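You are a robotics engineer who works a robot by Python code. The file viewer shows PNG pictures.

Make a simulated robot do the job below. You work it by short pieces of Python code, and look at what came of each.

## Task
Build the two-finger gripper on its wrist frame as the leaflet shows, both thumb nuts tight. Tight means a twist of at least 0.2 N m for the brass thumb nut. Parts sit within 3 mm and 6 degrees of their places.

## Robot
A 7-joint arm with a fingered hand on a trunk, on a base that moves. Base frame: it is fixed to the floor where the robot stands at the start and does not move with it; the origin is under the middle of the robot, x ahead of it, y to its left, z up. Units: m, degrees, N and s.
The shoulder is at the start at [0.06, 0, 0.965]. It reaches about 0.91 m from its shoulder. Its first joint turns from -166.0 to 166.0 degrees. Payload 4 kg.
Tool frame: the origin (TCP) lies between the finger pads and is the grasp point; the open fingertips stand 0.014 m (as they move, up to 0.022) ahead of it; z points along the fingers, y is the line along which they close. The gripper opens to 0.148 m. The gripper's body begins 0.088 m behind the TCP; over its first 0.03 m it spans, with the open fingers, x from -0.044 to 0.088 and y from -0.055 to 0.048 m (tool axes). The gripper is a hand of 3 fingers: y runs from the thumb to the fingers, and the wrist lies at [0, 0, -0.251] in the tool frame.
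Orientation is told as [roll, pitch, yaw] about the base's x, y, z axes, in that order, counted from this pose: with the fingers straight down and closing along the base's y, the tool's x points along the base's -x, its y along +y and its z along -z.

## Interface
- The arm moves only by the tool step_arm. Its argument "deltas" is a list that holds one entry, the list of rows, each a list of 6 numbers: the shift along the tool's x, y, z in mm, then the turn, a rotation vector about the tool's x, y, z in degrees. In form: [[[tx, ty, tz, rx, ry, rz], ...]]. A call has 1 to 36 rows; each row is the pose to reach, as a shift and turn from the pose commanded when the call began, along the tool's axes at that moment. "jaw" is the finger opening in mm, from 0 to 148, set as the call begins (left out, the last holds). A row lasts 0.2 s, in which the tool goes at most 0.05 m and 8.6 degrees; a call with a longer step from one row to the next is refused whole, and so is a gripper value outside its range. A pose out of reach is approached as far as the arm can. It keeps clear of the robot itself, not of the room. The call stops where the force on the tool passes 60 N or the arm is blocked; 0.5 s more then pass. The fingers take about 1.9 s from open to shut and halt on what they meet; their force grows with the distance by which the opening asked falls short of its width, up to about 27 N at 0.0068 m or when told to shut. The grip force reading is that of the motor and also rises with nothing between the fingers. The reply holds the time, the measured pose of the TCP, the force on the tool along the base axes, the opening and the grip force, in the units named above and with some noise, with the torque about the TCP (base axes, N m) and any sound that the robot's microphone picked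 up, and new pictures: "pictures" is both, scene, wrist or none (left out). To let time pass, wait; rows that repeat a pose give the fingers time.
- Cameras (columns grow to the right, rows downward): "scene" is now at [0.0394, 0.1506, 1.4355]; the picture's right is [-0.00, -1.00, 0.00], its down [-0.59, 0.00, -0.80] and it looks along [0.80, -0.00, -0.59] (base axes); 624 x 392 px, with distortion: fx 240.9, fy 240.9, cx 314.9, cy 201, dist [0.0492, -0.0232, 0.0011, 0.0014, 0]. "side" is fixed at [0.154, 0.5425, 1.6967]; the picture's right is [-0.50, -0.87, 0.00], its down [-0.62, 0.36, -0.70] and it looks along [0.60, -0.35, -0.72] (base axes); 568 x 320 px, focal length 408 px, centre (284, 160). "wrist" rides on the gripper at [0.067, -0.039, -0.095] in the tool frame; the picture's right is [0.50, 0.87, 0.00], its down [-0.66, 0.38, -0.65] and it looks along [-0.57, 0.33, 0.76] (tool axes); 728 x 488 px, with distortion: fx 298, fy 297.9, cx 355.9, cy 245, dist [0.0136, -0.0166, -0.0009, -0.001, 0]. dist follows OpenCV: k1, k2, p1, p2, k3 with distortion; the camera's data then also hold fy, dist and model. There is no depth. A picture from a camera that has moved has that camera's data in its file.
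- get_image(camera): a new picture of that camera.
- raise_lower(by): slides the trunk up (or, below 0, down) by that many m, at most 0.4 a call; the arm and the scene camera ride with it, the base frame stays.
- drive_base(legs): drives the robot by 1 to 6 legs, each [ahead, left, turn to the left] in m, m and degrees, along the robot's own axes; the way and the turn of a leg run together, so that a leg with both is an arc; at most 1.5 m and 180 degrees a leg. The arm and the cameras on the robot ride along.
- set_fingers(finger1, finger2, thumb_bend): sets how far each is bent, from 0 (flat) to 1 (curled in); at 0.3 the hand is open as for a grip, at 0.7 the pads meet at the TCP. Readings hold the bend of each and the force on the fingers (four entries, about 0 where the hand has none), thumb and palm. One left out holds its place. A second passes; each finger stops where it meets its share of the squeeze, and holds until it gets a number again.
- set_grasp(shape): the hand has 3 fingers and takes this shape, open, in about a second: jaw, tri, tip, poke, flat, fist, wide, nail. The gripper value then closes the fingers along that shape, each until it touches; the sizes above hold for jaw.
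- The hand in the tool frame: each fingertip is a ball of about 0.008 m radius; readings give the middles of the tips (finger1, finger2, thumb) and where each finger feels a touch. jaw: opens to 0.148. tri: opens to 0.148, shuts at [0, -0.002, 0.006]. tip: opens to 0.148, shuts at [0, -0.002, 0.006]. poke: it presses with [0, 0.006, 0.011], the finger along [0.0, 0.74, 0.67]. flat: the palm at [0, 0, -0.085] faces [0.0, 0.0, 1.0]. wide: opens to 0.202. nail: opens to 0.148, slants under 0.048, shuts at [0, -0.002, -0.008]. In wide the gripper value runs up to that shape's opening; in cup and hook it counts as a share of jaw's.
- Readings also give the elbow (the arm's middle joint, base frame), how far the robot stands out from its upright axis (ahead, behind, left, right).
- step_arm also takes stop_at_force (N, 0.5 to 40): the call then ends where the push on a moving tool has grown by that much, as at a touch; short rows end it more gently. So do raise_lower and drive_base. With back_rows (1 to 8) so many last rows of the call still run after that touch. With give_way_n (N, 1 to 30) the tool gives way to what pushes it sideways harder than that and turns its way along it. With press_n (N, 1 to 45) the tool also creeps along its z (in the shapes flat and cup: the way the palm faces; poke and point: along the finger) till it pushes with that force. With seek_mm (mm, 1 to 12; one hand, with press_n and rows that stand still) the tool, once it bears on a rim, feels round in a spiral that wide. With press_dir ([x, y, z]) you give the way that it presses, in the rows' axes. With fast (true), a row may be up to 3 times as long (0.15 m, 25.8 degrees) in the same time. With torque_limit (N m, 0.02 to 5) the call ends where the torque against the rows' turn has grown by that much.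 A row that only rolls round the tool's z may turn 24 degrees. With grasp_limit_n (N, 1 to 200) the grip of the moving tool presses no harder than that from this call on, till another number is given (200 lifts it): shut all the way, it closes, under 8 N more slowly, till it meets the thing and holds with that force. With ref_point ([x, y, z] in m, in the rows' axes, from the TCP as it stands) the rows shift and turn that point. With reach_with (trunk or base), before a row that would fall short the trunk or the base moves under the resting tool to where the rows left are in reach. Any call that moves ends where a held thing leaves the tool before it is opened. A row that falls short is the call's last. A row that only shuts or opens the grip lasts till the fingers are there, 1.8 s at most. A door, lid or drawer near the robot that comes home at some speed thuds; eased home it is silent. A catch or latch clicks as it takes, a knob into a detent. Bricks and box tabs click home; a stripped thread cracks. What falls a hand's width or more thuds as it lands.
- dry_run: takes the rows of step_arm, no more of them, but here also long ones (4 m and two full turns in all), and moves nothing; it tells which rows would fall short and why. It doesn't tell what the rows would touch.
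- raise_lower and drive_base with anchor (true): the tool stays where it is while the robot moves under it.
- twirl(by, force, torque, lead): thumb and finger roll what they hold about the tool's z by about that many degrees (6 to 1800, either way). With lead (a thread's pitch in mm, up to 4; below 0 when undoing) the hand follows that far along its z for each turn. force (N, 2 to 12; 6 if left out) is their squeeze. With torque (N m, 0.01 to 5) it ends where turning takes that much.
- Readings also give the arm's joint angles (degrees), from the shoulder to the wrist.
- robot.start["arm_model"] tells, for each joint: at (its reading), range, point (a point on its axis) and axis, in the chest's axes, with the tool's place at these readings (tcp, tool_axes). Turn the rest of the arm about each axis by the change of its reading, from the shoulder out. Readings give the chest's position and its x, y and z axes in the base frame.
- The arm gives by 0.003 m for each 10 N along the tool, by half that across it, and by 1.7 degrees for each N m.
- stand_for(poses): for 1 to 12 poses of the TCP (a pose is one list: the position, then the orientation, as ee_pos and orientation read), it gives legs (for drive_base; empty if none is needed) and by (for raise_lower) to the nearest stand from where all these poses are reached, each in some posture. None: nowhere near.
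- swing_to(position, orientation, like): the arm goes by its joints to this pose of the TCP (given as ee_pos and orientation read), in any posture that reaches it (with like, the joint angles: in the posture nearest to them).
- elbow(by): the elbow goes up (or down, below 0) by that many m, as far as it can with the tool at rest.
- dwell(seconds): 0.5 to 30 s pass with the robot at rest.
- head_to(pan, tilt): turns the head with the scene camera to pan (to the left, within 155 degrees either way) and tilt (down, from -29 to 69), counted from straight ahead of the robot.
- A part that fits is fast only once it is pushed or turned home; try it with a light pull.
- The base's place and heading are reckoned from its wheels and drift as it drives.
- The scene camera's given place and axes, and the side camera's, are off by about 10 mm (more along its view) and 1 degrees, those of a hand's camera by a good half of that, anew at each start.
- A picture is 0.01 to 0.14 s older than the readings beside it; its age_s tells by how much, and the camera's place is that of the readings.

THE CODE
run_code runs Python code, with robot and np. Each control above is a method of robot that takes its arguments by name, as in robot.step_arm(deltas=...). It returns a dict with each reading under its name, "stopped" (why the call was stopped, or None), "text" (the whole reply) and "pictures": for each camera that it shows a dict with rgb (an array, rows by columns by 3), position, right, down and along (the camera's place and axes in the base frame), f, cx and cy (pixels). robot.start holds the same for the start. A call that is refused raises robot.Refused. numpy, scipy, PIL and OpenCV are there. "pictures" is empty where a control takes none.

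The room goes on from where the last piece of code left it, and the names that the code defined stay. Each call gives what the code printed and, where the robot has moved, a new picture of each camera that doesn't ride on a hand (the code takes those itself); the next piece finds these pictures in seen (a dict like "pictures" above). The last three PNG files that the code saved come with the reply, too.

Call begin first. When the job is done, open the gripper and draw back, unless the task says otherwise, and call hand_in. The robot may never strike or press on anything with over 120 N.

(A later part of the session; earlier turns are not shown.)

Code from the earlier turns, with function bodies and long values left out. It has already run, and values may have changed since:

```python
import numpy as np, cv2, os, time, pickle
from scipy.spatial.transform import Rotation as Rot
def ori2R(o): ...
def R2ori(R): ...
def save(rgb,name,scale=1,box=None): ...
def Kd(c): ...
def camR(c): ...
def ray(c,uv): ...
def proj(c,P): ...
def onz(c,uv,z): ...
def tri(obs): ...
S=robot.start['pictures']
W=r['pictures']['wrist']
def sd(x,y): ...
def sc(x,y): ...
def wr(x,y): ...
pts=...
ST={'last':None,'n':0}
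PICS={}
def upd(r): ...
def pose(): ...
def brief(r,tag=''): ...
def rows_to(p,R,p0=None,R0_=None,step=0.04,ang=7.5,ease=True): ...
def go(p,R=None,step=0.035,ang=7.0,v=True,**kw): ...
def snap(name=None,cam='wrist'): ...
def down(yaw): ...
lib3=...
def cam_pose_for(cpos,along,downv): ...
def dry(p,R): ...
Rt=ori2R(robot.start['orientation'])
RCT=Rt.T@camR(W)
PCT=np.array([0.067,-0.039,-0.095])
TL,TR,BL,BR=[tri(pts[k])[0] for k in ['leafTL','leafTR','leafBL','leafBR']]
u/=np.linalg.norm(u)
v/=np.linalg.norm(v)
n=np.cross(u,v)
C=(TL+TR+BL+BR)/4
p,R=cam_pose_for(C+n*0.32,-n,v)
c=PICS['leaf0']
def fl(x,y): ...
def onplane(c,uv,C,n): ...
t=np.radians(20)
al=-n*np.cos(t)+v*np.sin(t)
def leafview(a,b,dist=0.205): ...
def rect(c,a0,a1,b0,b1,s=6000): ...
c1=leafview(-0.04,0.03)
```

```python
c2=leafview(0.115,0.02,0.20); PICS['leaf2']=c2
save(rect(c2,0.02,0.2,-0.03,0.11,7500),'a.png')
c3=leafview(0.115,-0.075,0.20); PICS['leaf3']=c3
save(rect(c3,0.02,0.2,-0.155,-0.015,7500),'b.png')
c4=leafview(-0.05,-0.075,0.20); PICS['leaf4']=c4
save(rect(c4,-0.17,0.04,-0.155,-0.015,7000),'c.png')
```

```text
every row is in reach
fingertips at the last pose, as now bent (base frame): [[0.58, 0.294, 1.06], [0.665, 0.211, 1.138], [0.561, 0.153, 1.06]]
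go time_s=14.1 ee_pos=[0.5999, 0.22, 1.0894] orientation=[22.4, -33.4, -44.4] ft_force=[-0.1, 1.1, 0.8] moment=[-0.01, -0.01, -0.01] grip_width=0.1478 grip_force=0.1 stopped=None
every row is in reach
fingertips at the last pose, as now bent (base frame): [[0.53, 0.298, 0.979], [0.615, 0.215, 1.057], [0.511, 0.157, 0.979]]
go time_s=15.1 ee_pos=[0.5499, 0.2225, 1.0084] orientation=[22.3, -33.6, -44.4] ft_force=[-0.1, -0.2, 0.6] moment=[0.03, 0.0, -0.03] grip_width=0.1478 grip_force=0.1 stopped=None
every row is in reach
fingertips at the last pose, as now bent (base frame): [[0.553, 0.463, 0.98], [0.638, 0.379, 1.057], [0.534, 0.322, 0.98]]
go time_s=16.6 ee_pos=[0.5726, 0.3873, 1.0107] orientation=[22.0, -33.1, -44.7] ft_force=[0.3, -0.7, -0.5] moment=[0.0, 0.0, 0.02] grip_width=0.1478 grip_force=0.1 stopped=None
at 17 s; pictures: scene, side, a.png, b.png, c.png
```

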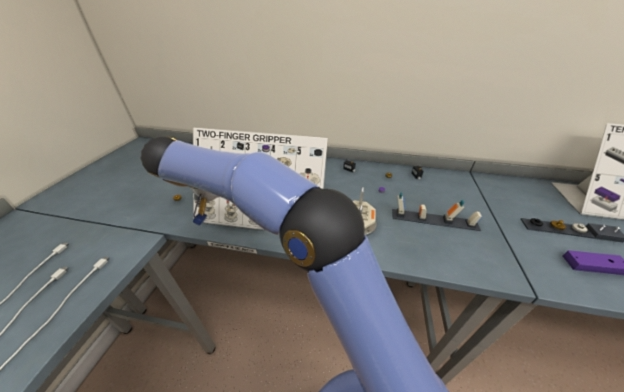

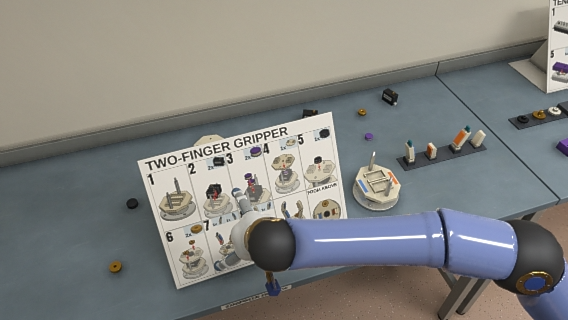

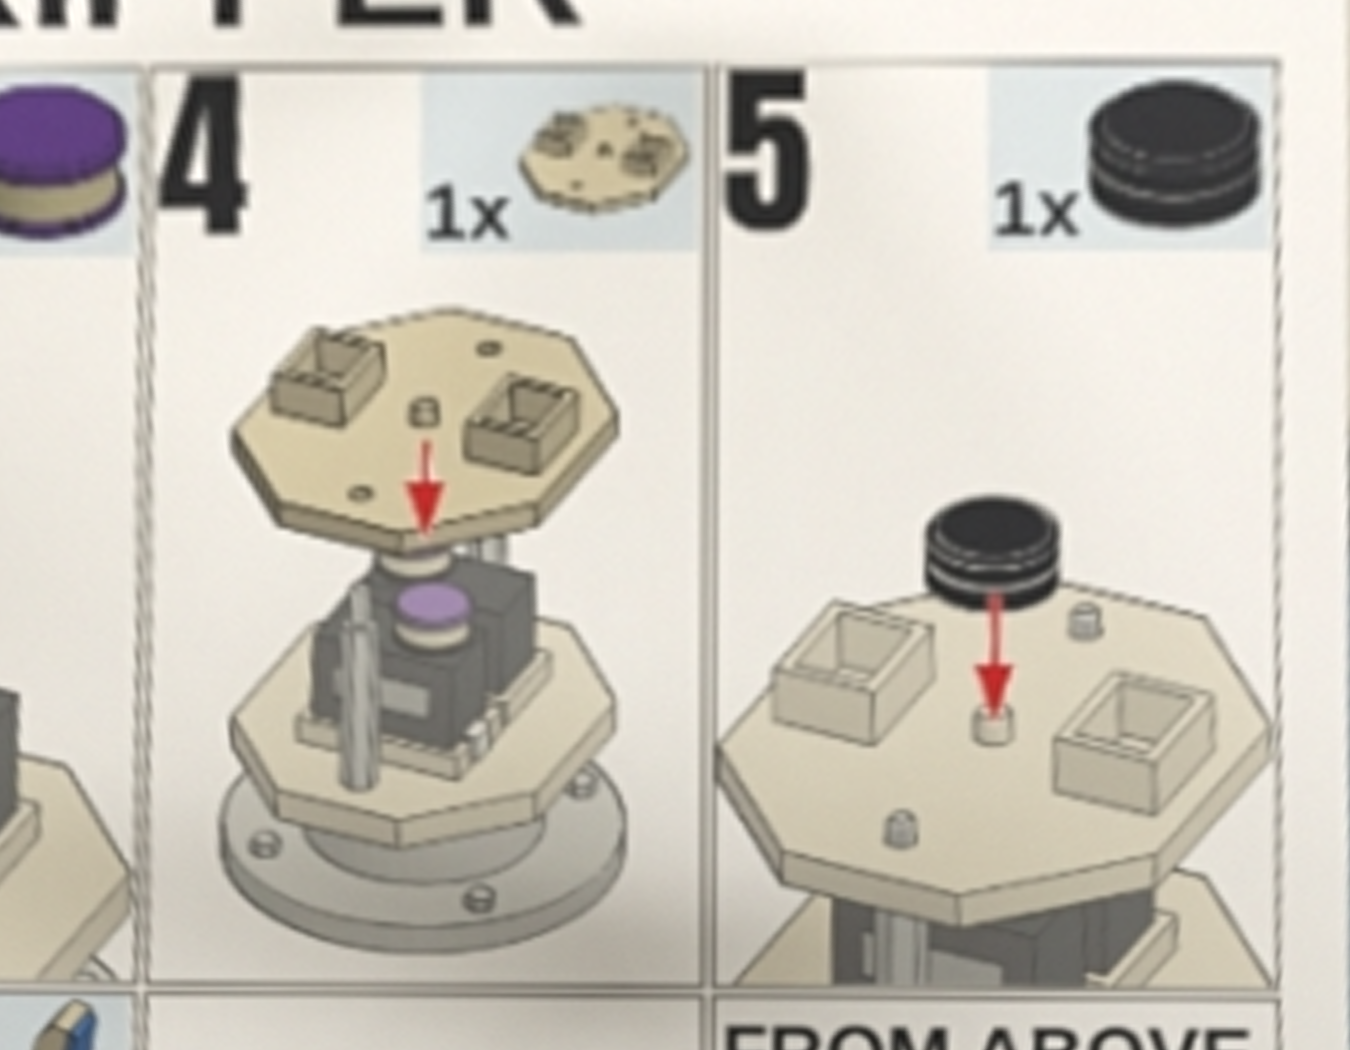

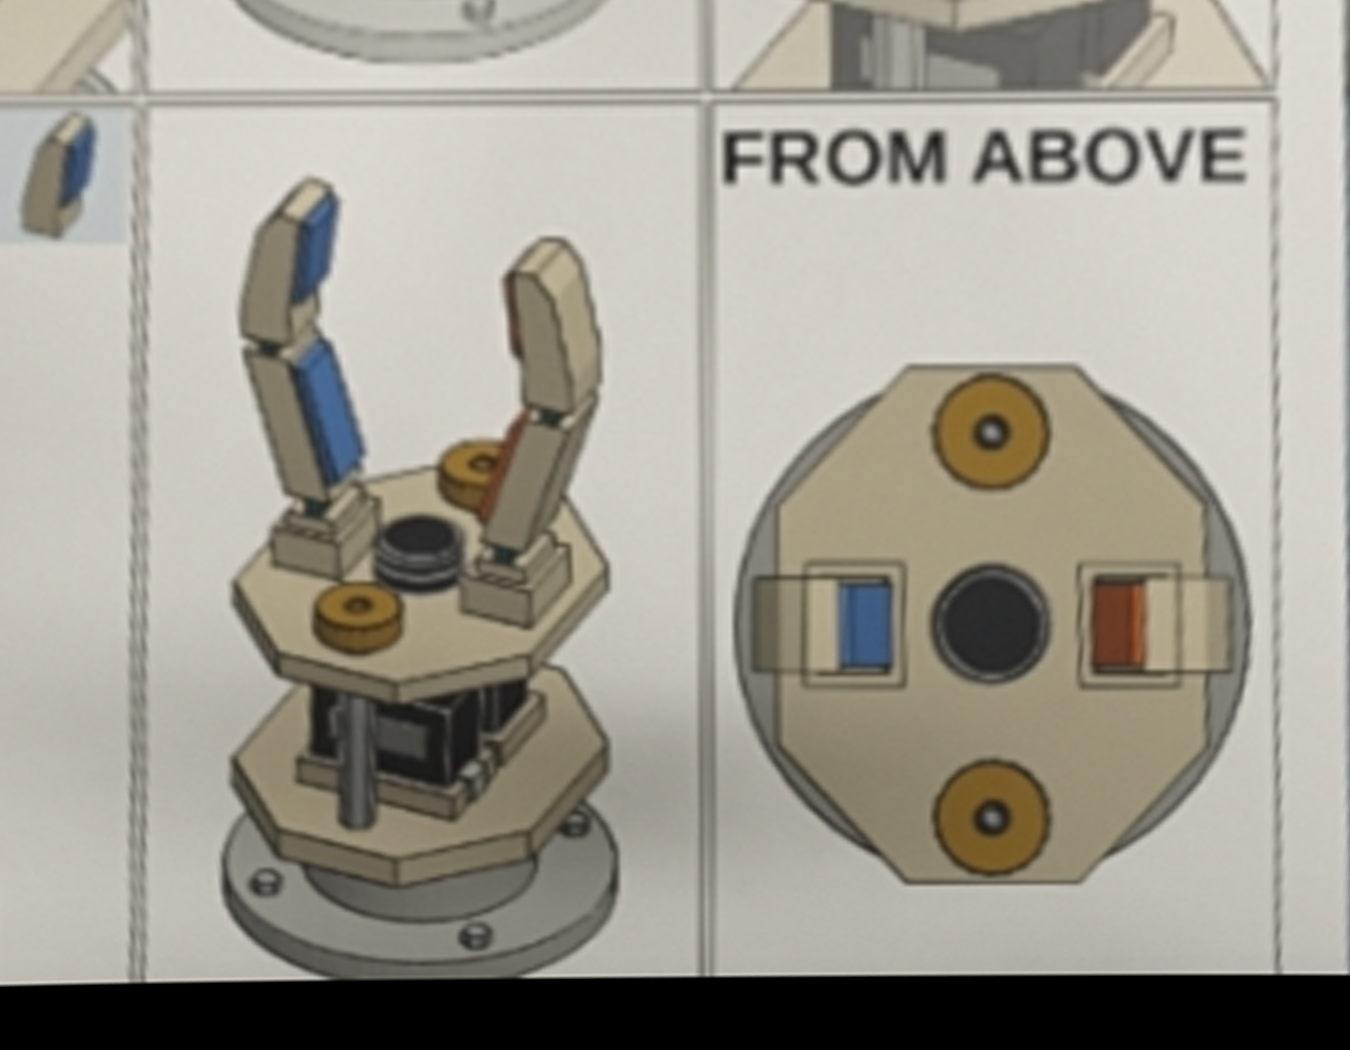

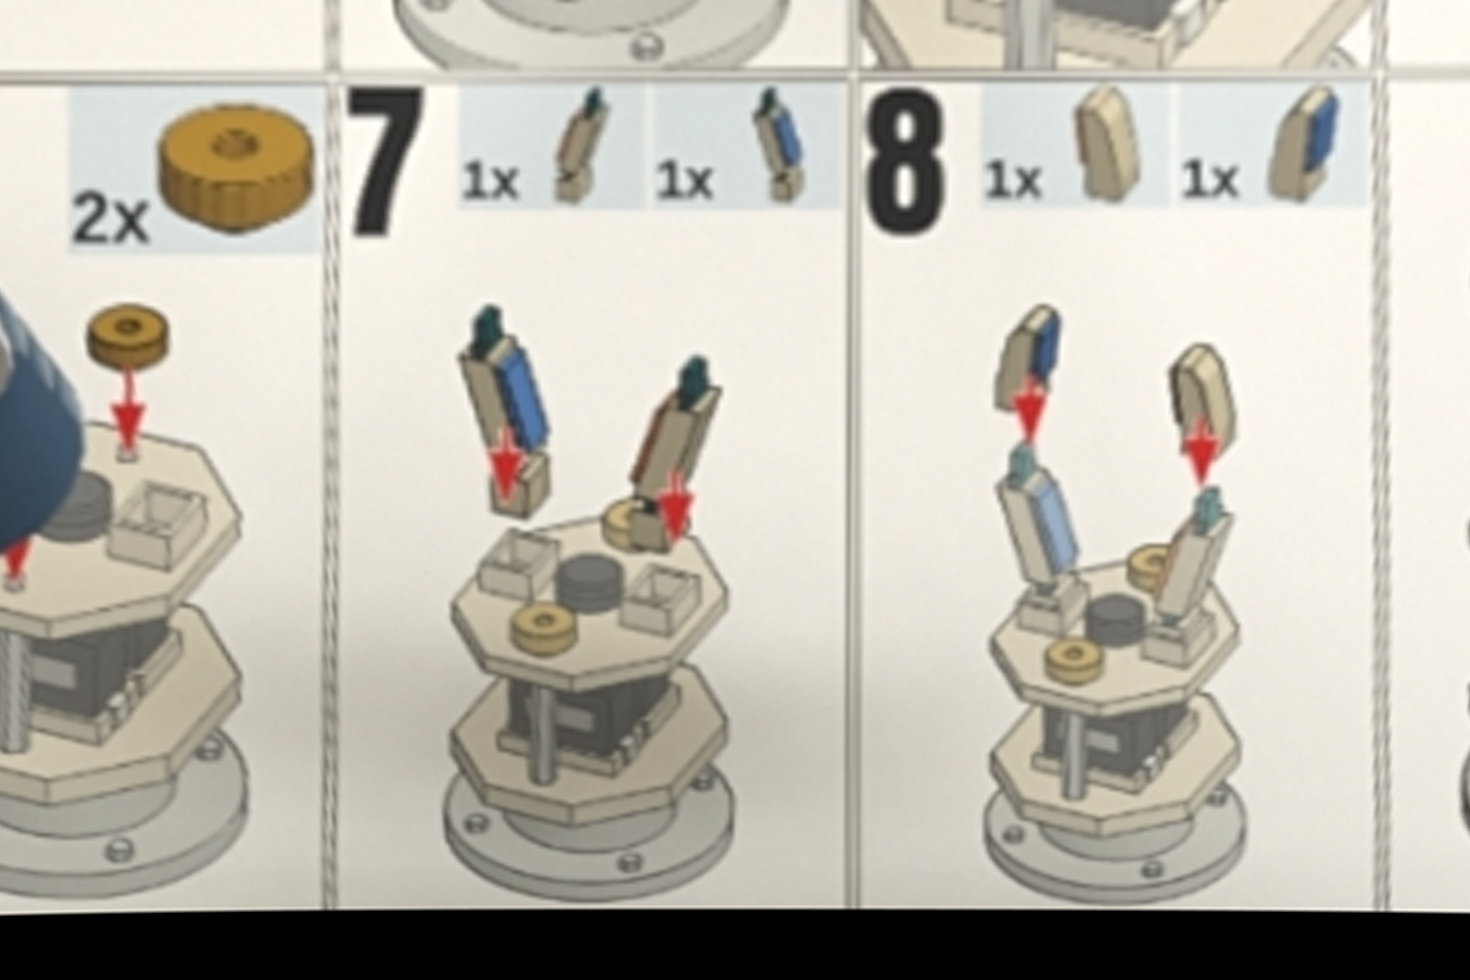

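```python
go([0.46,0.36,1.09],ori2R([10,-15,-40]))
go([0.45,-0.15,1.12],down(0))
print(ST['last']['joint angles'])
print(dry([0.45,-0.15,1.12],down(130)))
print(dry([0.45,-0.15,1.12],down(-170)))
c=snap('s0'); save(c['rgb'][::-1,::-1],'a.png',2)
```

```text
go time_s=18.1 ee_pos=[0.4579, 0.3623, 1.0898] orientation=[10.2, -15.2, -39.9] ft_force=[-0.3, 0.0, 0.8] moment=[0.0, 0.01, 0.02] grip_width=0.1478 grip_force=0.0 stopped=None
go time_s=21.5 ee_pos=[0.4493, -0.1514, 1.1189] orientation=[0.2, 0.2, -0.1] ft_force=[0.0, -0.5, -0.9] moment=[0.01, 0.0, 0.0] grip_width=0.1478 grip_force=0.0 stopped=None
[25.6, 11.8, 5.5, 70.0, -1.0, 98.5, -110.5]
would fall short: row 1 (row 1: joint 6, 7 at its end (1 is at the shoulder); short by 0.002 m and 31.0 degrees; another posture of the arm reaches the last pose; with reach_with the robot looks for a place from which the rows are in reach)
fingertips at the last pose, as now bent (base frame): [[0.467, -0.231, 1.114], [0.375, -0.122, 1.114], [0.515, -0.097, 1.114]]
every row is in reach
fingertips at the last pose, as now bent (base frame): [[0.529, -0.178, 1.114], [0.39, -0.203, 1.114], [0.438, -0.069, 1.114]]
at 21 s; pictures: scene, side, a.png
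```

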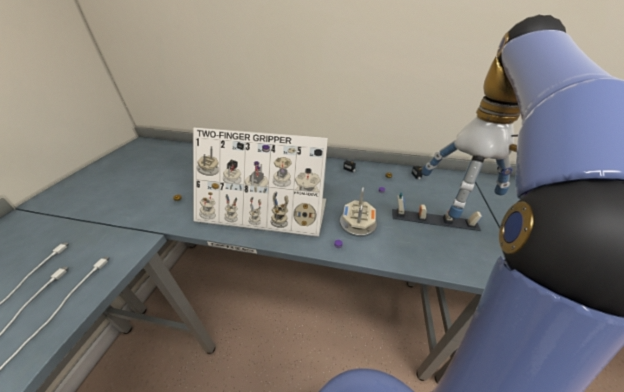

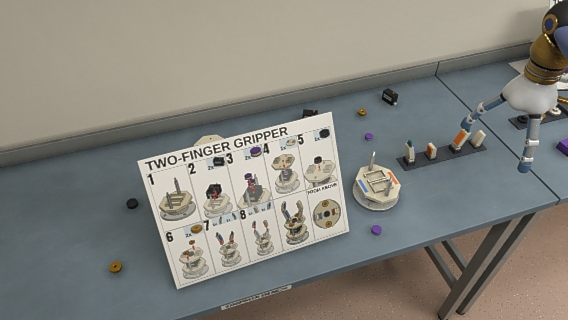

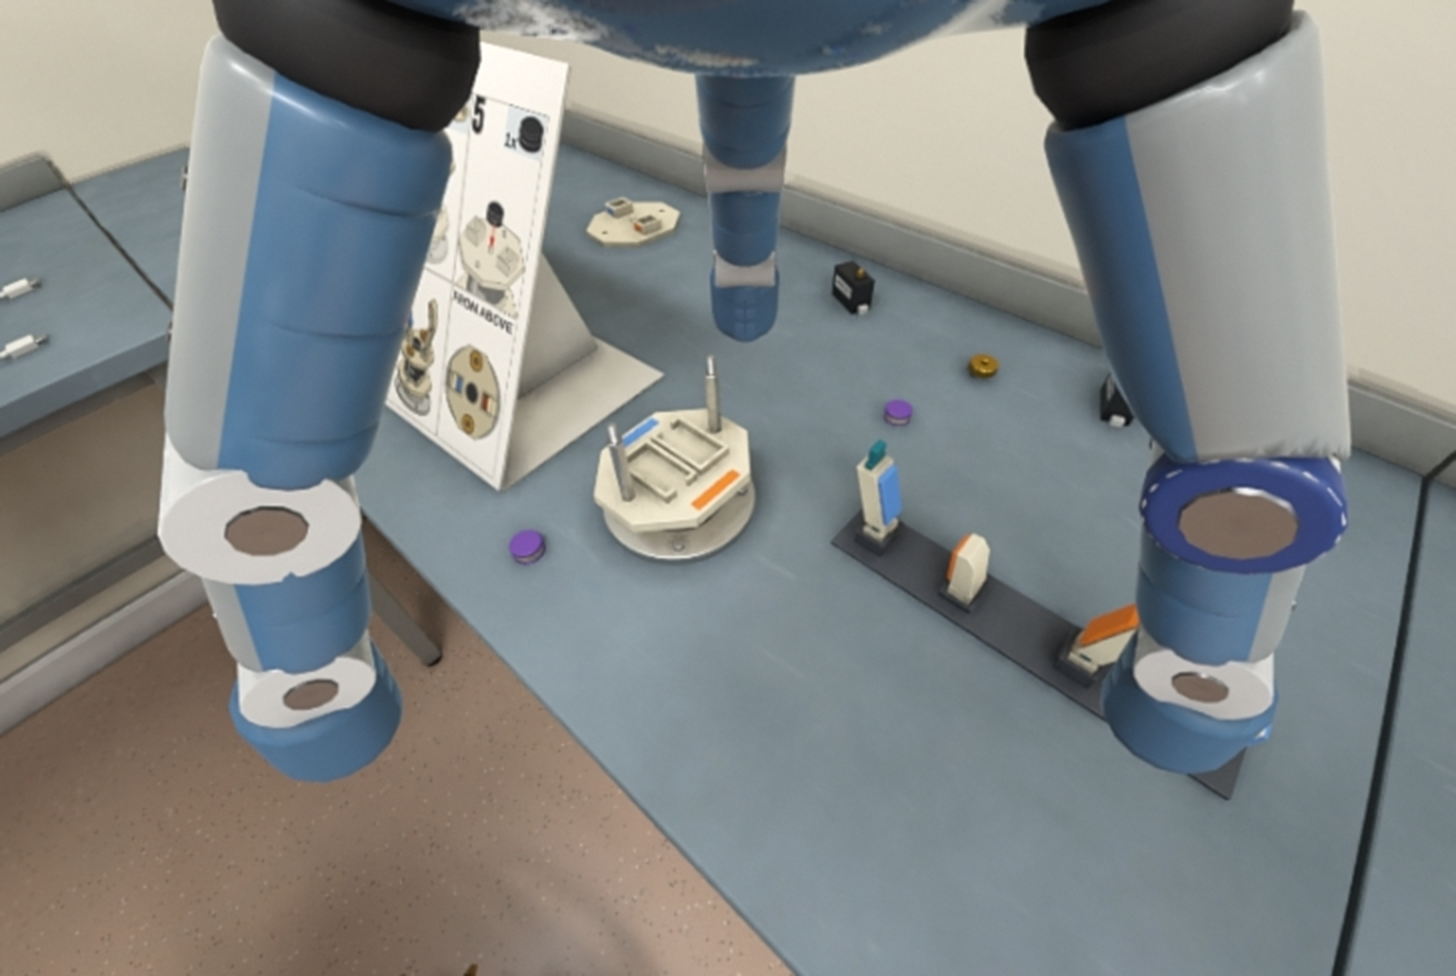

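```python
go([0.36,0.15,1.12],down(-60))
p,R=cam_pose_for([0.30,0.52,1.0],[-0.15,-0.9,-0.55],[0,0,1]); print(p,R2ori(R),dry(p,R))
go(p,R)
c=snap('body'); save(c['rgb'][::-1,::-1],'a.png',2)
print(ST['last']['joint angles'],ST['last']['stands out'])
```

```text
go time_s=23.8 ee_pos=[0.3624, 0.1488, 1.1192] orientation=[0.1, -0.2, -59.8] ft_force=[0.7, 0.9, -0.5] moment=[0.03, 0.0, 0.04] grip_width=0.1478 grip_force=0.1 stopped=None
[0.2832 0.4183 0.9336] [   9.1351  -15.5818 -130.6847] every row is in reach
fingertips at the last pose, as now bent (base frame): [[0.358, 0.444, 0.915], [0.269, 0.34, 0.954], [0.218, 0.468, 0.916]]
go time_s=26.4 ee_pos=[0.2836, 0.42, 0.934] orientation=[9.1, -15.9, -130.6] ft_force=[-0.4, -0.8, -0.4] moment=[0.0, 0.0, 0.03] grip_width=0.1478 grip_force=0.1 stopped=None
[-44.5, 40.2, 35.7, 67.8, -23.2, 96.9, 117.3] [0.371, 0.285, 0.558, 0.261]
at 26 s; pictures: scene, side, a.png
```

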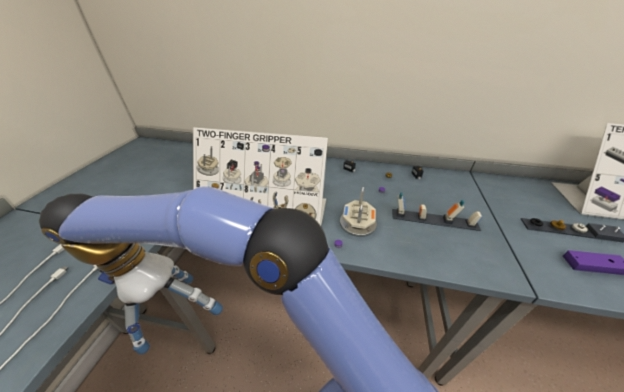

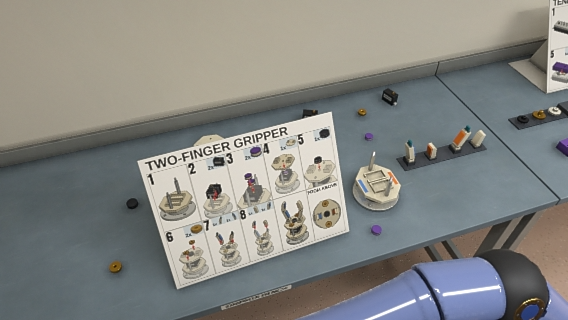

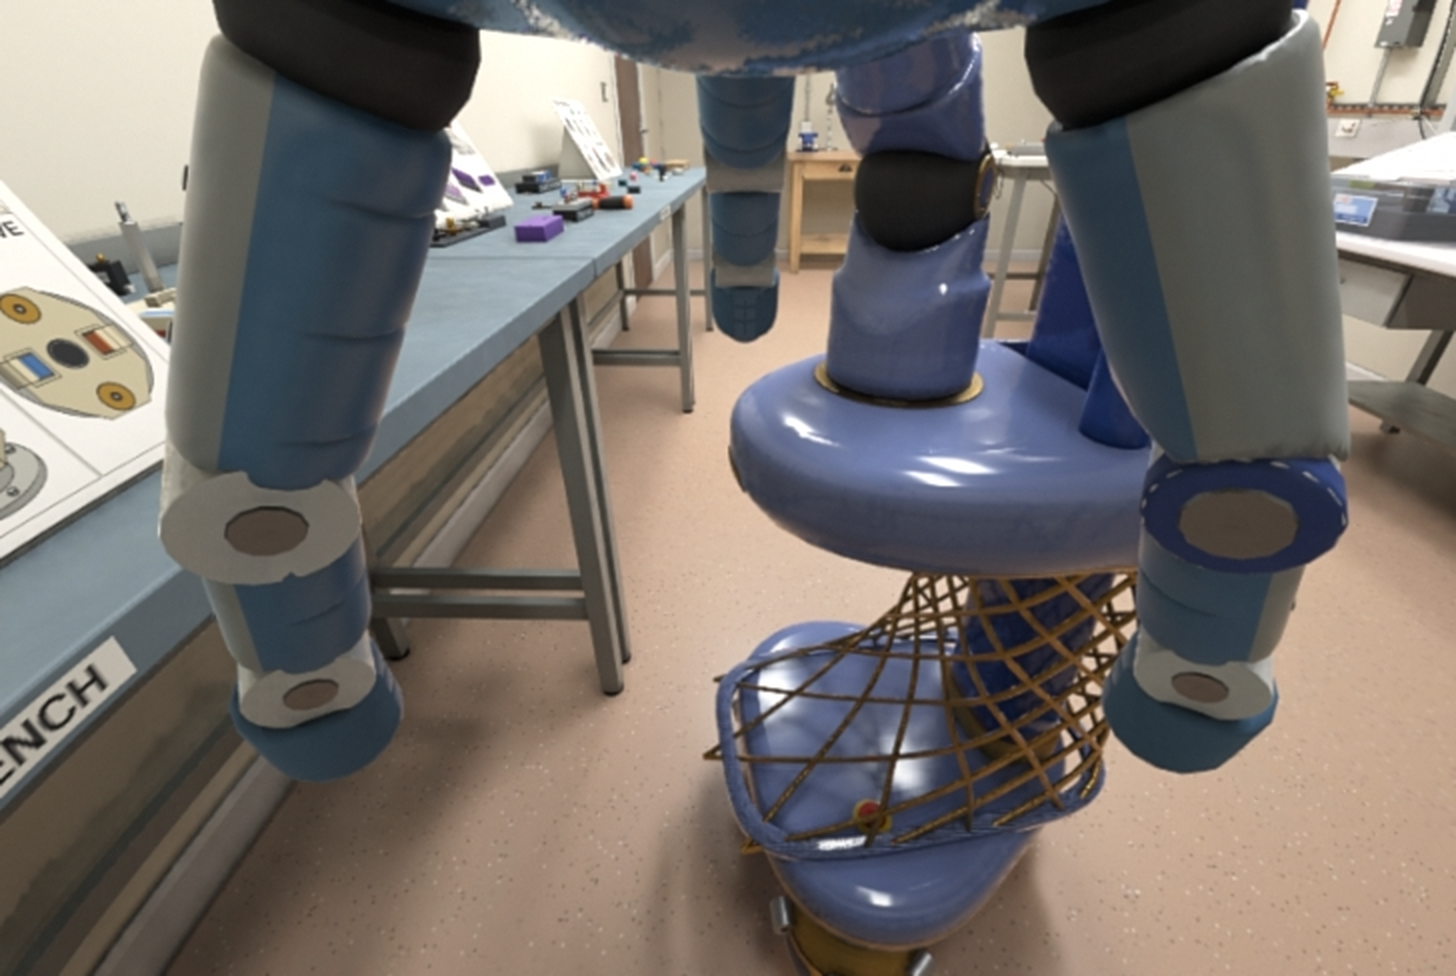

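```python
c=PICS['body']
def ony(c,uv,y):
    o,d=ray(c,uv); return o+d*(y-o[1])/d[1]
for nm,xy,y in [('front',(730,440),0),('front low',(745,500),0.0),('front low2',(800,540),0.03),('under',(900,570),0.09),('under2',(1050,577),0.1),('ringL',(815,372),0),('ringR',(983,385),0),('colL',(828,330),0),('net top',(915,575),0.0),('net',(860,625),0),('base front',(715,700),-0.1),('base front2',(740,830),0.15)]:
    print(nm,ony(c,fl(*xy),y))
print('bench top edge',onz(c,fl(540,297),0.85),onz(c,fl(380,420),0.85),onz(c,fl(100,600),0.85))
print('leg',onz(c,fl(612,692),0))
s0=PICS['s0']
for nm,xy in dict(plate=(633,228),servo1=(853,300),nut1=(983,368),purple2=(898,415),servo2=(1115,412),purple1=(527,550),frame=(678,505),leafbase1=(663,374),leafbase2=(500,490),edge1=(400,548),edge2=(790,965),back1=(790,228),back2=(1090,360)).items():
    print(nm,onz(s0,fl(*xy),0.853))
for nm,xy in dict(black=(128,495),nut2=(62,748)).items(): print(nm,onz(S['side'],sd(*xy),0.855))
```

```text
front [0.227  0.     0.7354]
front low [0.2116 0.     0.6637]
front low2 [0.1577 0.03   0.6272]
under [0.0709 0.09   0.624 ]
under2 [-0.0907  0.1     0.6023]
ringL [0.1449 0.     0.801 ]
ringR [-0.0314  0.      0.7771]
colL [0.1354 0.     0.8408]
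net top [0.0023 0.     0.5353]
net [0.0638 0.     0.4626]
base front [ 0.2399 -0.1     0.2358]
base front2 [0.241  0.15   0.3218]
bench top edge [ 0.4046 -0.1275  0.85  ] [0.461 0.167 0.85 ] [0.5098 0.3192 0.85  ]
leg [ 0.4281 -0.3458  0.    ]
plate [0.9536 0.3042 0.853 ]
servo1 [ 0.9389 -0.0042  0.853 ]
nut1 [ 0.8916 -0.1585  0.853 ]
purple2 [ 0.7889 -0.1116  0.853 ]
servo2 [ 0.8875 -0.2765  0.853 ]
purple1 [0.5168 0.0728 0.853 ]
frame [0.6069 0.0004 0.853 ]
leafbase1 [0.7327 0.1028 0.853 ]
leafbase2 [0.5492 0.1321 0.853 ]
edge1 [0.4717 0.1553 0.853 ]
edge2 [ 0.4023 -0.2017  0.853 ]
back1 [1.0514 0.1302 0.853 ]
back2 [ 0.9546 -0.2445  0.853 ]
black [0.9227 0.5559 0.855 ]
nut2 [0.7594 0.6392 0.855 ]
at 26 s; pictures: none, as the robot has not moved
```

```python
go([0.36,0.25,1.10],down(-80)); go([0.38,0.0,1.10],down(-40))
Z=[0.]*6
for sh in ['jaw','tri','tip','nail']:
    r=upd(robot.set_grasp(shape=sh)); print(sh,r['grip_width'],r['fingertips'],r['bend'])
    for j in [100,60,45,30,20,10,0]:
        r=upd(robot.step_arm(deltas=[[Z]],jaw=j)); print('  ',j,r['grip_width'],r['grip_force'],r['fingertips'],r['bend'],r['ee_pos'])
        if j==20: snap('sh_'+sh)
print(r['text'])
save(np.vstack([np.hstack([PICS['sh_jaw']['rgb'][::-1,::-1],PICS['sh_tri']['rgb'][::-1,::-1]]),np.hstack([PICS['sh_tip']['rgb'][::-1,::-1],PICS['sh_nail']['rgb'][::-1,::-1]])]),'a.png')
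```

```text
go time_s=28.4 ee_pos=[0.3589, 0.248, 1.0988] orientation=[0.1, 0.5, -80.3] ft_force=[0.1, -0.6, 0.4] moment=[0.03, 0.03, 0.0] grip_width=0.1478 grip_force=0.1 stopped=None
go time_s=30.5 ee_pos=[0.3811, -0.0013, 1.1034] orientation=[-0.2, 0.0, -39.7] ft_force=[-0.1, -0.2, -0.8] moment=[0.03, -0.02, -0.06] grip_width=0.1478 grip_force=0.1 stopped=None
jaw 0.1478 [[0.0708, 0.041, 0.0064], [-0.0706, 0.0405, 0.0059], [-0.0004, -0.0818, 0.0061]] [0.3, 0.3, 0.3]
   100 0.1005 0.1 [[0.05, 0.029, 0.0065], [-0.0497, 0.0289, 0.0061], [-0.0006, -0.0578, 0.006]] [0.43, 0.43, 0.43] [0.3812, -0.0008, 1.1032]
   60 0.0589 0.0 [[0.0307, 0.0181, 0.0054], [-0.031, 0.0171, 0.0044], [-0.0007, -0.0378, 0.0062]] [0.55, 0.55, 0.54] [0.3812, -0.0008, 1.1033]
   45 0.0446 0.0 [[0.0252, 0.0135, 0.0058], [-0.0249, 0.0143, 0.0058], [0.0006, -0.0302, 0.0056]] [0.59, 0.59, 0.58] [0.3812, -0.0008, 1.1033]
   30 0.03 0.1 [[0.015, 0.0093, 0.0047], [-0.0148, 0.0091, 0.0039], [0.0004, -0.0204, 0.0043]] [0.66, 0.66, 0.62] [0.3812, -0.0008, 1.1032]
   20 0.0187 0.0 [[0.0137, 0.0078, 0.0049], [-0.0136, 0.0082, 0.0049], [-0.0003, -0.0171, 0.0059]] [0.66, 0.66, 0.65] [0.3812, -0.0009, 1.1033]
   10 0.0109 0.1 [[0.0113, 0.0061, 0.0052], [-0.0114, 0.006, 0.0054], [-0.0001, -0.014, 0.0054]] [0.67, 0.68, 0.67] [0.3812, -0.0008, 1.1032]
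   0 0.0 24.6 [[0.0072, 0.0041, 0.0061], [-0.0058, 0.0043, 0.0062], [-0.0001, -0.0071, 0.0053]] [0.7, 0.7, 0.7] [0.3812, -0.0009, 1.1033]
tri 0.1387 [[0.0675, 0.0385, 0.0081], [-0.0673, 0.0388, 0.0067], [-0.0003, -0.075, 0.0088]] [0.32, 0.32, 0.32]
   100 0.0968 0.0 [[0.049, 0.028, 0.0058], [-0.0494, 0.0286, 0.0063], [-0.0002, -0.0569, 0.0061]] [0.44, 0.44, 0.44] [0.3812, -0.0008, 1.1032]
   60 0.0595 0.0 [[0.032, 0.0191, 0.0054], [-0.0315, 0.0189, 0.0051], [-0.0005, -0.0381, 0.0058]] [0.54, 0.54, 0.54] [0.3812, -0.0009, 1.1033]
   45 0.045 0.0 [[0.0218, 0.0133, 0.0041], [-0.0223, 0.013, 0.0036], [0.0001, -0.0283, 0.005]] [0.61, 0.61, 0.58] [0.3812, -0.0008, 1.1032]
   30 0.029 0.0 [[0.0173, 0.0115, 0.0054], [-0.0177, 0.011, 0.0048], [-0.0007, -0.0218, 0.0061]] [0.63, 0.63, 0.62] [0.3812, -0.0009, 1.1033]
   20 0.0188 0.1 [[0.0131, 0.0087, 0.0048], [-0.0158, 0.0085, 0.0044], [-0.0003, -0.0162, 0.0051]] [0.66, 0.66, 0.65] [0.3812, -0.0009, 1.1032]
   10 0.0113 0.2 [[0.0061, 0.0036, 0.0024], [-0.0064, 0.0026, 0.0028], [-0.0003, -0.0098, 0.003]] [0.71, 0.71, 0.67] [0.3812, -0.0008, 1.1033]
   0 0.0 26.9 [[0.0054, 0.0029, 0.0053], [-0.0051, 0.0031, 0.0052], [-0.0004, -0.0057, 0.0054]] [0.71, 0.71, 0.71] [0.3812, -0.0008, 1.1033]
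tip 0.1392 [[0.065, 0.038, 0.0086], [-0.065, 0.0378, 0.0088], [-0.0004, -0.0744, 0.009]] [0.33, 0.33, 0.32]
   100 0.1009 0.0 [[0.0497, 0.0293, 0.0057], [-0.0499, 0.0292, 0.0056], [0.0002, -0.0594, 0.0059]] [0.43, 0.43, 0.42] [0.3812, -0.0008, 1.1033]
   60 0.058 0.1 [[0.0324, 0.0175, 0.0056], [-0.032, 0.0179, 0.0065], [-0.0006, -0.0376, 0.0062]] [0.55, 0.55, 0.54] [0.3812, -0.0008, 1.1032]
   45 0.0418 0.1 [[0.0232, 0.0139, 0.0048], [-0.0229, 0.0133, 0.0055], [-0.0002, -0.0279, 0.0046]] [0.6, 0.6, 0.58] [0.3812, -0.0008, 1.1032]
   30 0.0296 0.2 [[0.0127, 0.0067, 0.0034], [-0.0128, 0.0069, 0.0033], [0.0004, -0.018, 0.0031]] [0.68, 0.68, 0.62] [0.3812, -0.0008, 1.1032]
   20 0.0193 0.0 [[0.0128, 0.0079, 0.0056], [-0.0133, 0.0066, 0.0047], [0.0, -0.0161, 0.005]] [0.67, 0.67, 0.65] [0.3812, -0.0008, 1.1033]
   10 0.0084 0.0 [[0.0113, 0.0059, 0.0062], [-0.011, 0.0054, 0.0065], [-0.0001, -0.0126, 0.0062]] [0.68, 0.68, 0.68] [0.3812, -0.0008, 1.1032]
   0 0.0 27.0 [[0.0054, 0.0027, 0.0058], [-0.005, 0.0027, 0.0054], [-0.0007, -0.0058, 0.0053]] [0.71, 0.71, 0.7] [0.3812, -0.0008, 1.1033]
nail 0.1396 [[0.0637, 0.0369, 0.0088], [-0.0642, 0.0378, 0.0093], [0.0003, -0.0741, 0.0092]] [0.34, 0.34, 0.32]
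   100 0.0979 0.1 [[0.0503, 0.0295, 0.0053], [-0.0503, 0.0291, 0.0058], [0.0001, -0.0582, 0.0059]] [0.43, 0.43, 0.44] [0.3812, -0.0008, 1.1032]
   60 0.0588 0.0 [[0.0331, 0.0193, -0.0009], [-0.0332, 0.019, -0.0003], [0.0001, -0.0383, -0.0006]] [0.55, 0.55, 0.46] [0.3812, -0.0008, 1.1032]
   45 0.046 0.1 [[0.0241, 0.0152, -0.0085], [-0.0254, 0.0157, -0.0089], [-0.0005, -0.0313, -0.0067]] [0.63, 0.63, 0.51] [0.3812, -0.0008, 1.1032]
   30 0.0285 0.1 [[0.0186, 0.0112, -0.008], [-0.0187, 0.0108, -0.0082], [0.0001, -0.023, -0.0084]] [0.68, 0.68, 0.55] [0.3812, -0.0008, 1.1032]
   20 0.0191 0.0 [[0.0116, 0.0067, -0.0108], [-0.0124, 0.0073, -0.0097], [-0.0003, -0.0161, -0.0102]] [0.72, 0.72, 0.58] [0.3812, -0.0009, 1.1033]
   10 0.009 0.0 [[0.0085, 0.0048, -0.0099], [-0.0082, 0.0054, -0.0103], [-0.0003, -0.0112, -0.0096]] [0.75, 0.74, 0.61] [0.3812, -0.0009, 1.1032]
   0 0.0 26.9 [[0.0059, 0.0032, -0.0085], [-0.0065, 0.0028, -0.0087], [-0.0003, -0.0058, -0.0092]] [0.75, 0.75, 0.65] [0.3812, -0.0008, 1.1033]
time_s: 68.0
ee_pos: [0.3812, -0.0008, 1.1033]
orientation: [-0.3, -0.2, -39.8]
ft_force: [0.4, -1.2, 0.6]
mean force: [-0.19, -0.01, -0.12]
moment: [0.0, -0.01, 0.02]
grip_width: 0.0
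grip_force: 26.9
shape: nail
bend: [0.75, 0.75, 0.65]
finger forces: [0.0, 0.0, 0.0, 0.0, 0.0, 0.0]
fingertips: [[0.0059, 0.0032, -0.0085], [-0.0065, 0.0028, -0.0087], [-0.0003, -0.0058, -0.0092]]
joint angles: [19.4, -6.8, 17.5, 93.9, 1.7, 92.5, -52.1]
elbow: [0.059, 0.0125, 1.3019]
joints allow a turn about the tool's z of: [230.0, -120.0]
trunk travel left (down, up): [-0.4, 0.19]
robot x, y, heading: [0.0028, -0.0015, 0.1]
stands out: [0.443, 0.285, 0.329, 0.261]
chest position: [-0.0006, -0.0001, 0.9646]
chest axes: [[1.0, 0.0, 0.0], [0.0, 1.0, -0.0001], [0.0, 0.0001, 1.0]]
head pan, tilt: [0.0, 39.9]
at 68 s; pictures: scene, side, a.png
```

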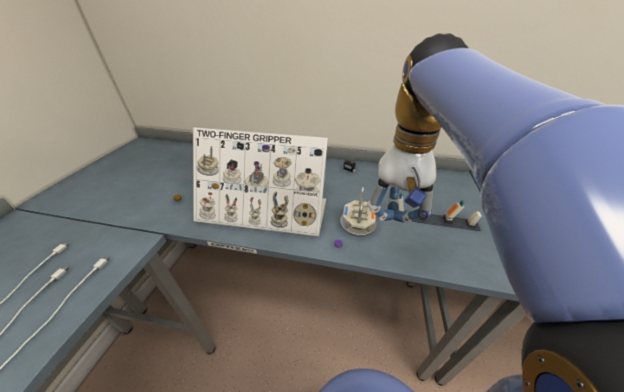

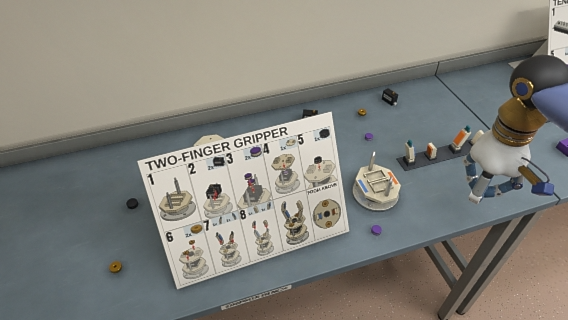

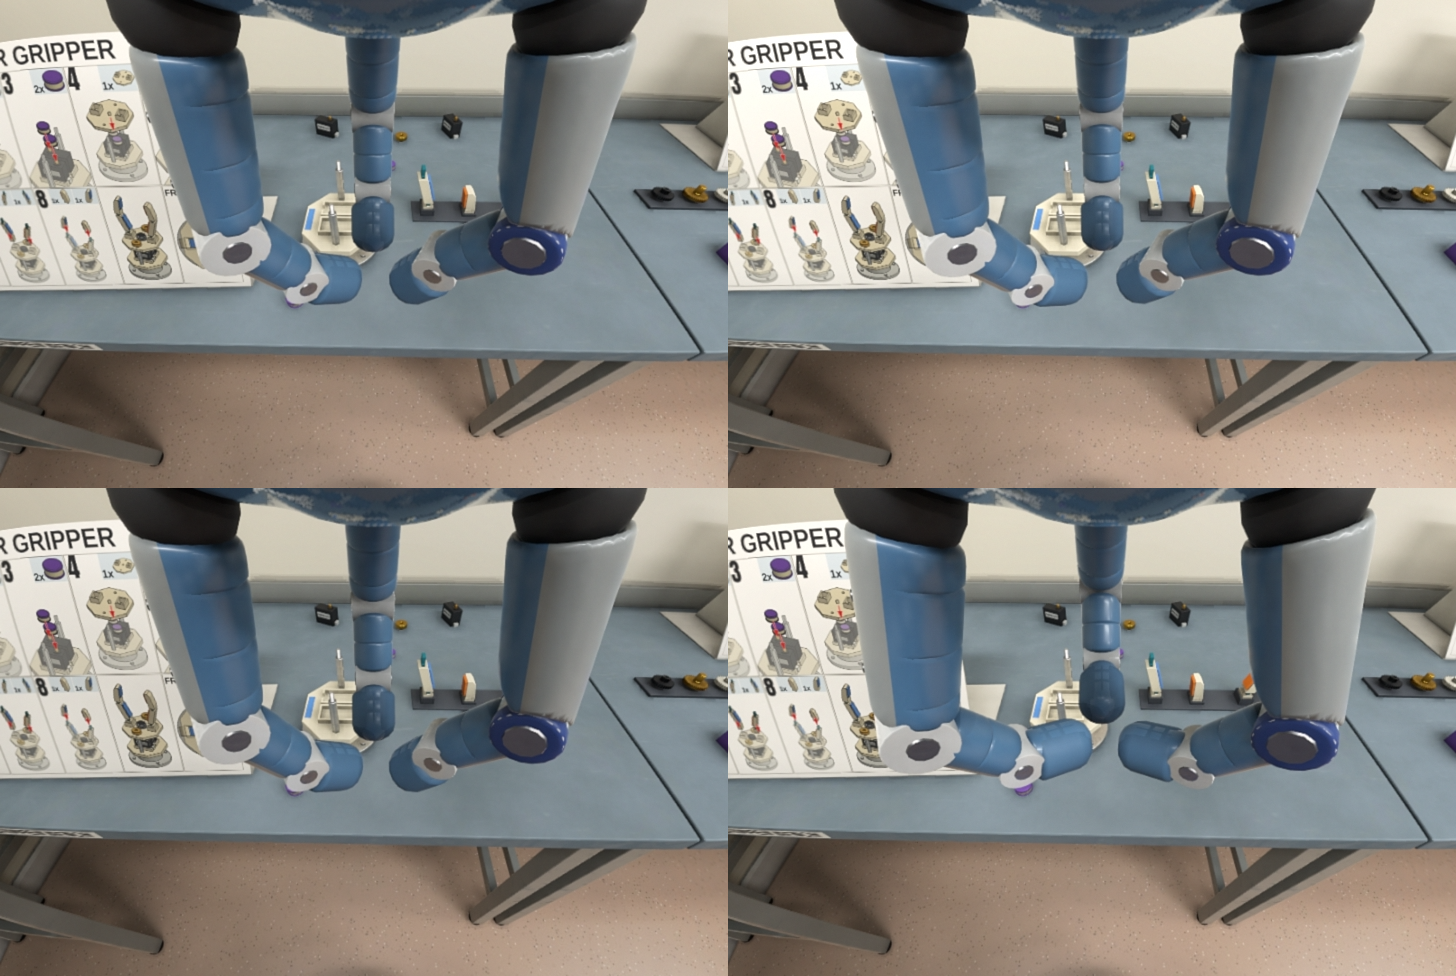

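```python
r=upd(robot.set_grasp(shape='jaw'))
r=upd(robot.raise_lower(by=0.16)); brief(r)
r=upd(robot.drive_base(legs=[[0,0,-11],[0.16,0.05,0]],stop_at_force=15)); print(r['text'])
for i in range(3):
    c=snap(); print(c['position'],c['right'],c['along'])
r=upd(robot.head_to(pan=0,tilt=62)); PICS['down1']=r['pictures']['scene']
save(r['pictures']['scene']['rgb'],'a.png',2); save(c['rgb'][::-1,::-1],'b.png',2)
```

```text
time_s=71.4 ee_pos=[0.3813, 0.0007, 1.2618] orientation=[-0.3, -0.2, -39.8] ft_force=[-0.8, 0.2, 0.2] moment=[0.0, 0.0, 0.0] grip_width=0.1476 grip_force=0.0 stopped=None
time_s: 77.4
ee_pos: [0.5397, -0.0554, 1.2636]
orientation: [-0.2, -0.3, -51.2]
ft_force: [0.0, 0.8, 0.6]
moment: [-0.02, 0.01, 0.0]
grip_width: 0.1476
grip_force: 0.1
shape: jaw
bend: [0.3, 0.3, 0.3]
finger forces: [0.1, 0.1, 0.1, 0.0, 0.1, 0.1]
fingertips: [[0.071, 0.0412, 0.0057], [-0.0714, 0.0412, 0.0057], [-0.0004, -0.0822, 0.0067]]
joint angles: [23.9, -7.0, 21.4, 93.9, 2.2, 92.6, -52.7]
elbow: [0.2254, 0.0211, 1.4626]
trunk travel left (down, up): [-0.56, 0.03]
robot x, y, heading: [0.1655, 0.0207, -10.9]
stands out: [0.471, 0.339, 0.329, 0.283]
chest position: [0.1661, 0.0206, 1.1258]
chest axes: [[0.981, -0.1941, 0.0001], [0.1941, 0.981, 0.0001], [-0.0001, -0.0001, 1.0]]
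head pan, tilt: [0.0, 39.9]
[ 0.4673 -0.0262  1.3574] [ 0.3611  0.9325 -0.006 ] [ 0.6084 -0.2405 -0.7563]
[ 0.4673 -0.0262  1.3574] [ 0.3611  0.9325 -0.006 ] [ 0.6084 -0.2405 -0.7563]
[ 0.4673 -0.0262  1.3574] [ 0.3611  0.9325 -0.006 ] [ 0.6084 -0.2405 -0.7563]
at 79 s; pictures: scene, side, a.png, b.png
```

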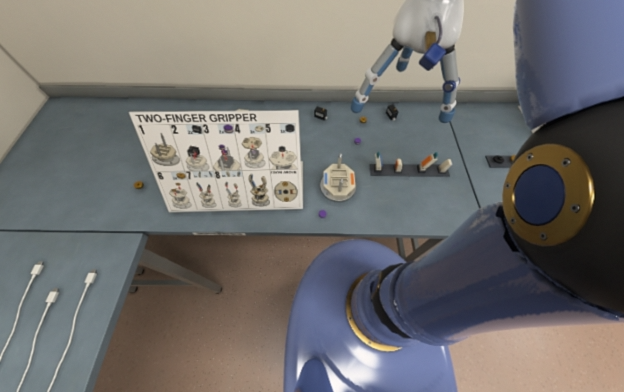

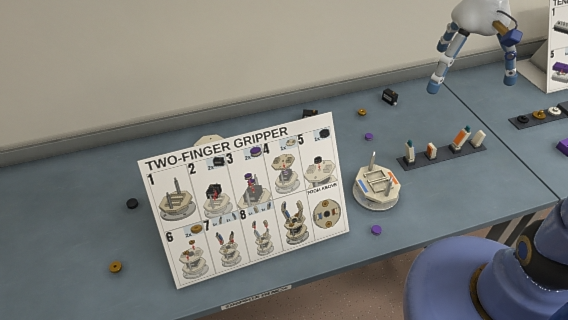

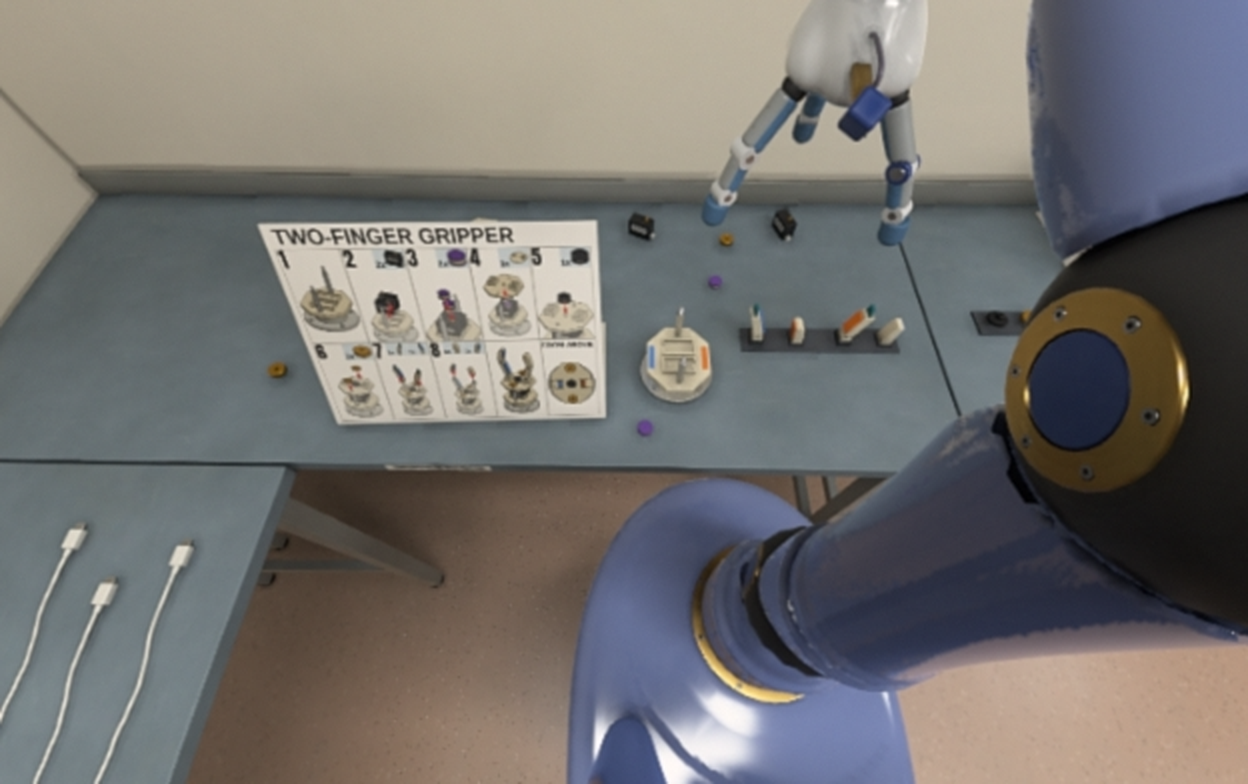

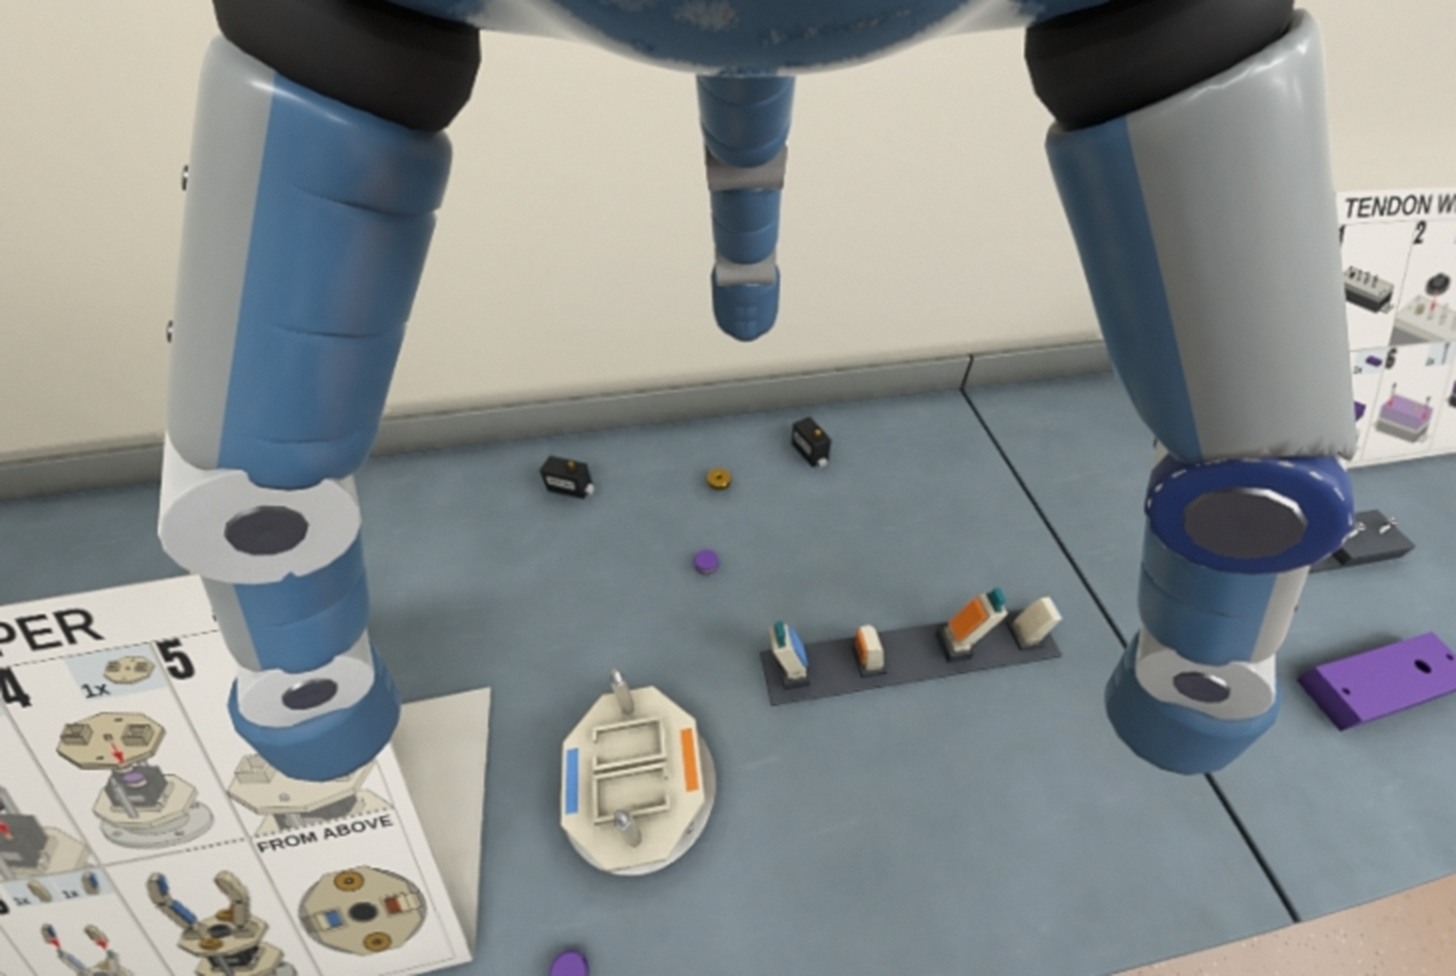

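```python
m=np.array([0.9816,-0.191,0]); tt=np.array([0.191,0.9816,0])
c=PICS['down1']
for z in [0.89,0.92]: print('deck',onz(c,(712/2,479/2),z)@m)
print('edge',onz(c,(712/2,468/2),0.85)@m, onz(c,(400/2,464/2),0.85)@m)
c=snap(); print('edge wrist',onz(c,fl(1130,968),0.85)@m,onz(c,fl(1440,878),0.85)@m)
for i in range(5):
    r=upd(robot.dwell(seconds=0.5)); c=snap(); print(r['ee_pos'],r['orientation'],r['joint angles'],c['position'],c['right'],c['along'])
print(r['text'])
```

```text
deck 0.40024254688900973
deck 0.38994913137443443
edge 0.4316551072548771 0.4402768973230798
edge wrist 0.43354402564994576 0.4314721092178867
[0.5398, -0.0552, 1.2636] [-0.2, -0.3, -51.2] [23.9, -7.0, 21.4, 93.9, 2.2, 92.6, -52.7] [ 0.4675 -0.026   1.3573] [ 0.361   0.9325 -0.0061] [ 0.6083 -0.2406 -0.7564]
[0.5398, -0.0552, 1.2636] [-0.2, -0.3, -51.2] [23.9, -7.0, 21.4, 93.9, 2.2, 92.6, -52.7] [ 0.4675 -0.026   1.3573] [ 0.361   0.9325 -0.0061] [ 0.6083 -0.2406 -0.7563]
[0.5398, -0.0552, 1.2636] [-0.2, -0.3, -51.2] [23.9, -7.0, 21.4, 93.9, 2.2, 92.6, -52.7] [ 0.4675 -0.026   1.3573] [ 0.361   0.9325 -0.0061] [ 0.6083 -0.2406 -0.7563]
[0.5398, -0.0552, 1.2636] [-0.2, -0.3, -51.2] [23.9, -7.0, 21.4, 93.9, 2.2, 92.6, -52.7] [ 0.4675 -0.026   1.3573] [ 0.361   0.9325 -0.0061] [ 0.6083 -0.2406 -0.7564]
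[0.5398, -0.0552, 1.2636] [-0.2, -0.3, -51.2] [23.9, -7.0, 21.4, 93.9, 2.2, 92.6, -52.7] [ 0.4675 -0.026   1.3573] [ 0.361   0.9325 -0.0061] [ 0.6083 -0.2406 -0.7564]
time_s: 81.2
ee_pos: [0.5398, -0.0552, 1.2636]
orientation: [-0.2, -0.3, -51.2]
ft_force: [0.9, 0.6, -0.5]
mean force: [0.26, -0.07, -0.05]
moment: [-0.01, 0.03, 0.03]
grip_width: 0.1476
grip_force: 0.0
shape: jaw
bend: [0.3, 0.3, 0.3]
finger forces: [0.1, 0.0, 0.0, 0.0, 0.0, 0.0]
fingertips: [[0.071, 0.0412, 0.0057], [-0.0714, 0.0412, 0.0057], [-0.0004, -0.0822, 0.0067]]
joint angles: [23.9, -7.0, 21.4, 93.9, 2.2, 92.6, -52.7]
elbow: [0.2254, 0.0211, 1.4626]
trunk travel left (down, up): [-0.56, 0.03]
robot x, y, heading: [0.1654, 0.0207, -10.9]
stands out: [0.471, 0.339, 0.329, 0.283]
chest position: [0.1662, 0.0208, 1.1258]
chest axes: [[0.981, -0.1941, 0.0], [0.1941, 0.981, -0.0001], [0.0, 0.0001, 1.0]]
head pan, tilt: [0.0, 62.0]
at 81 s; pictures: scene, side
```

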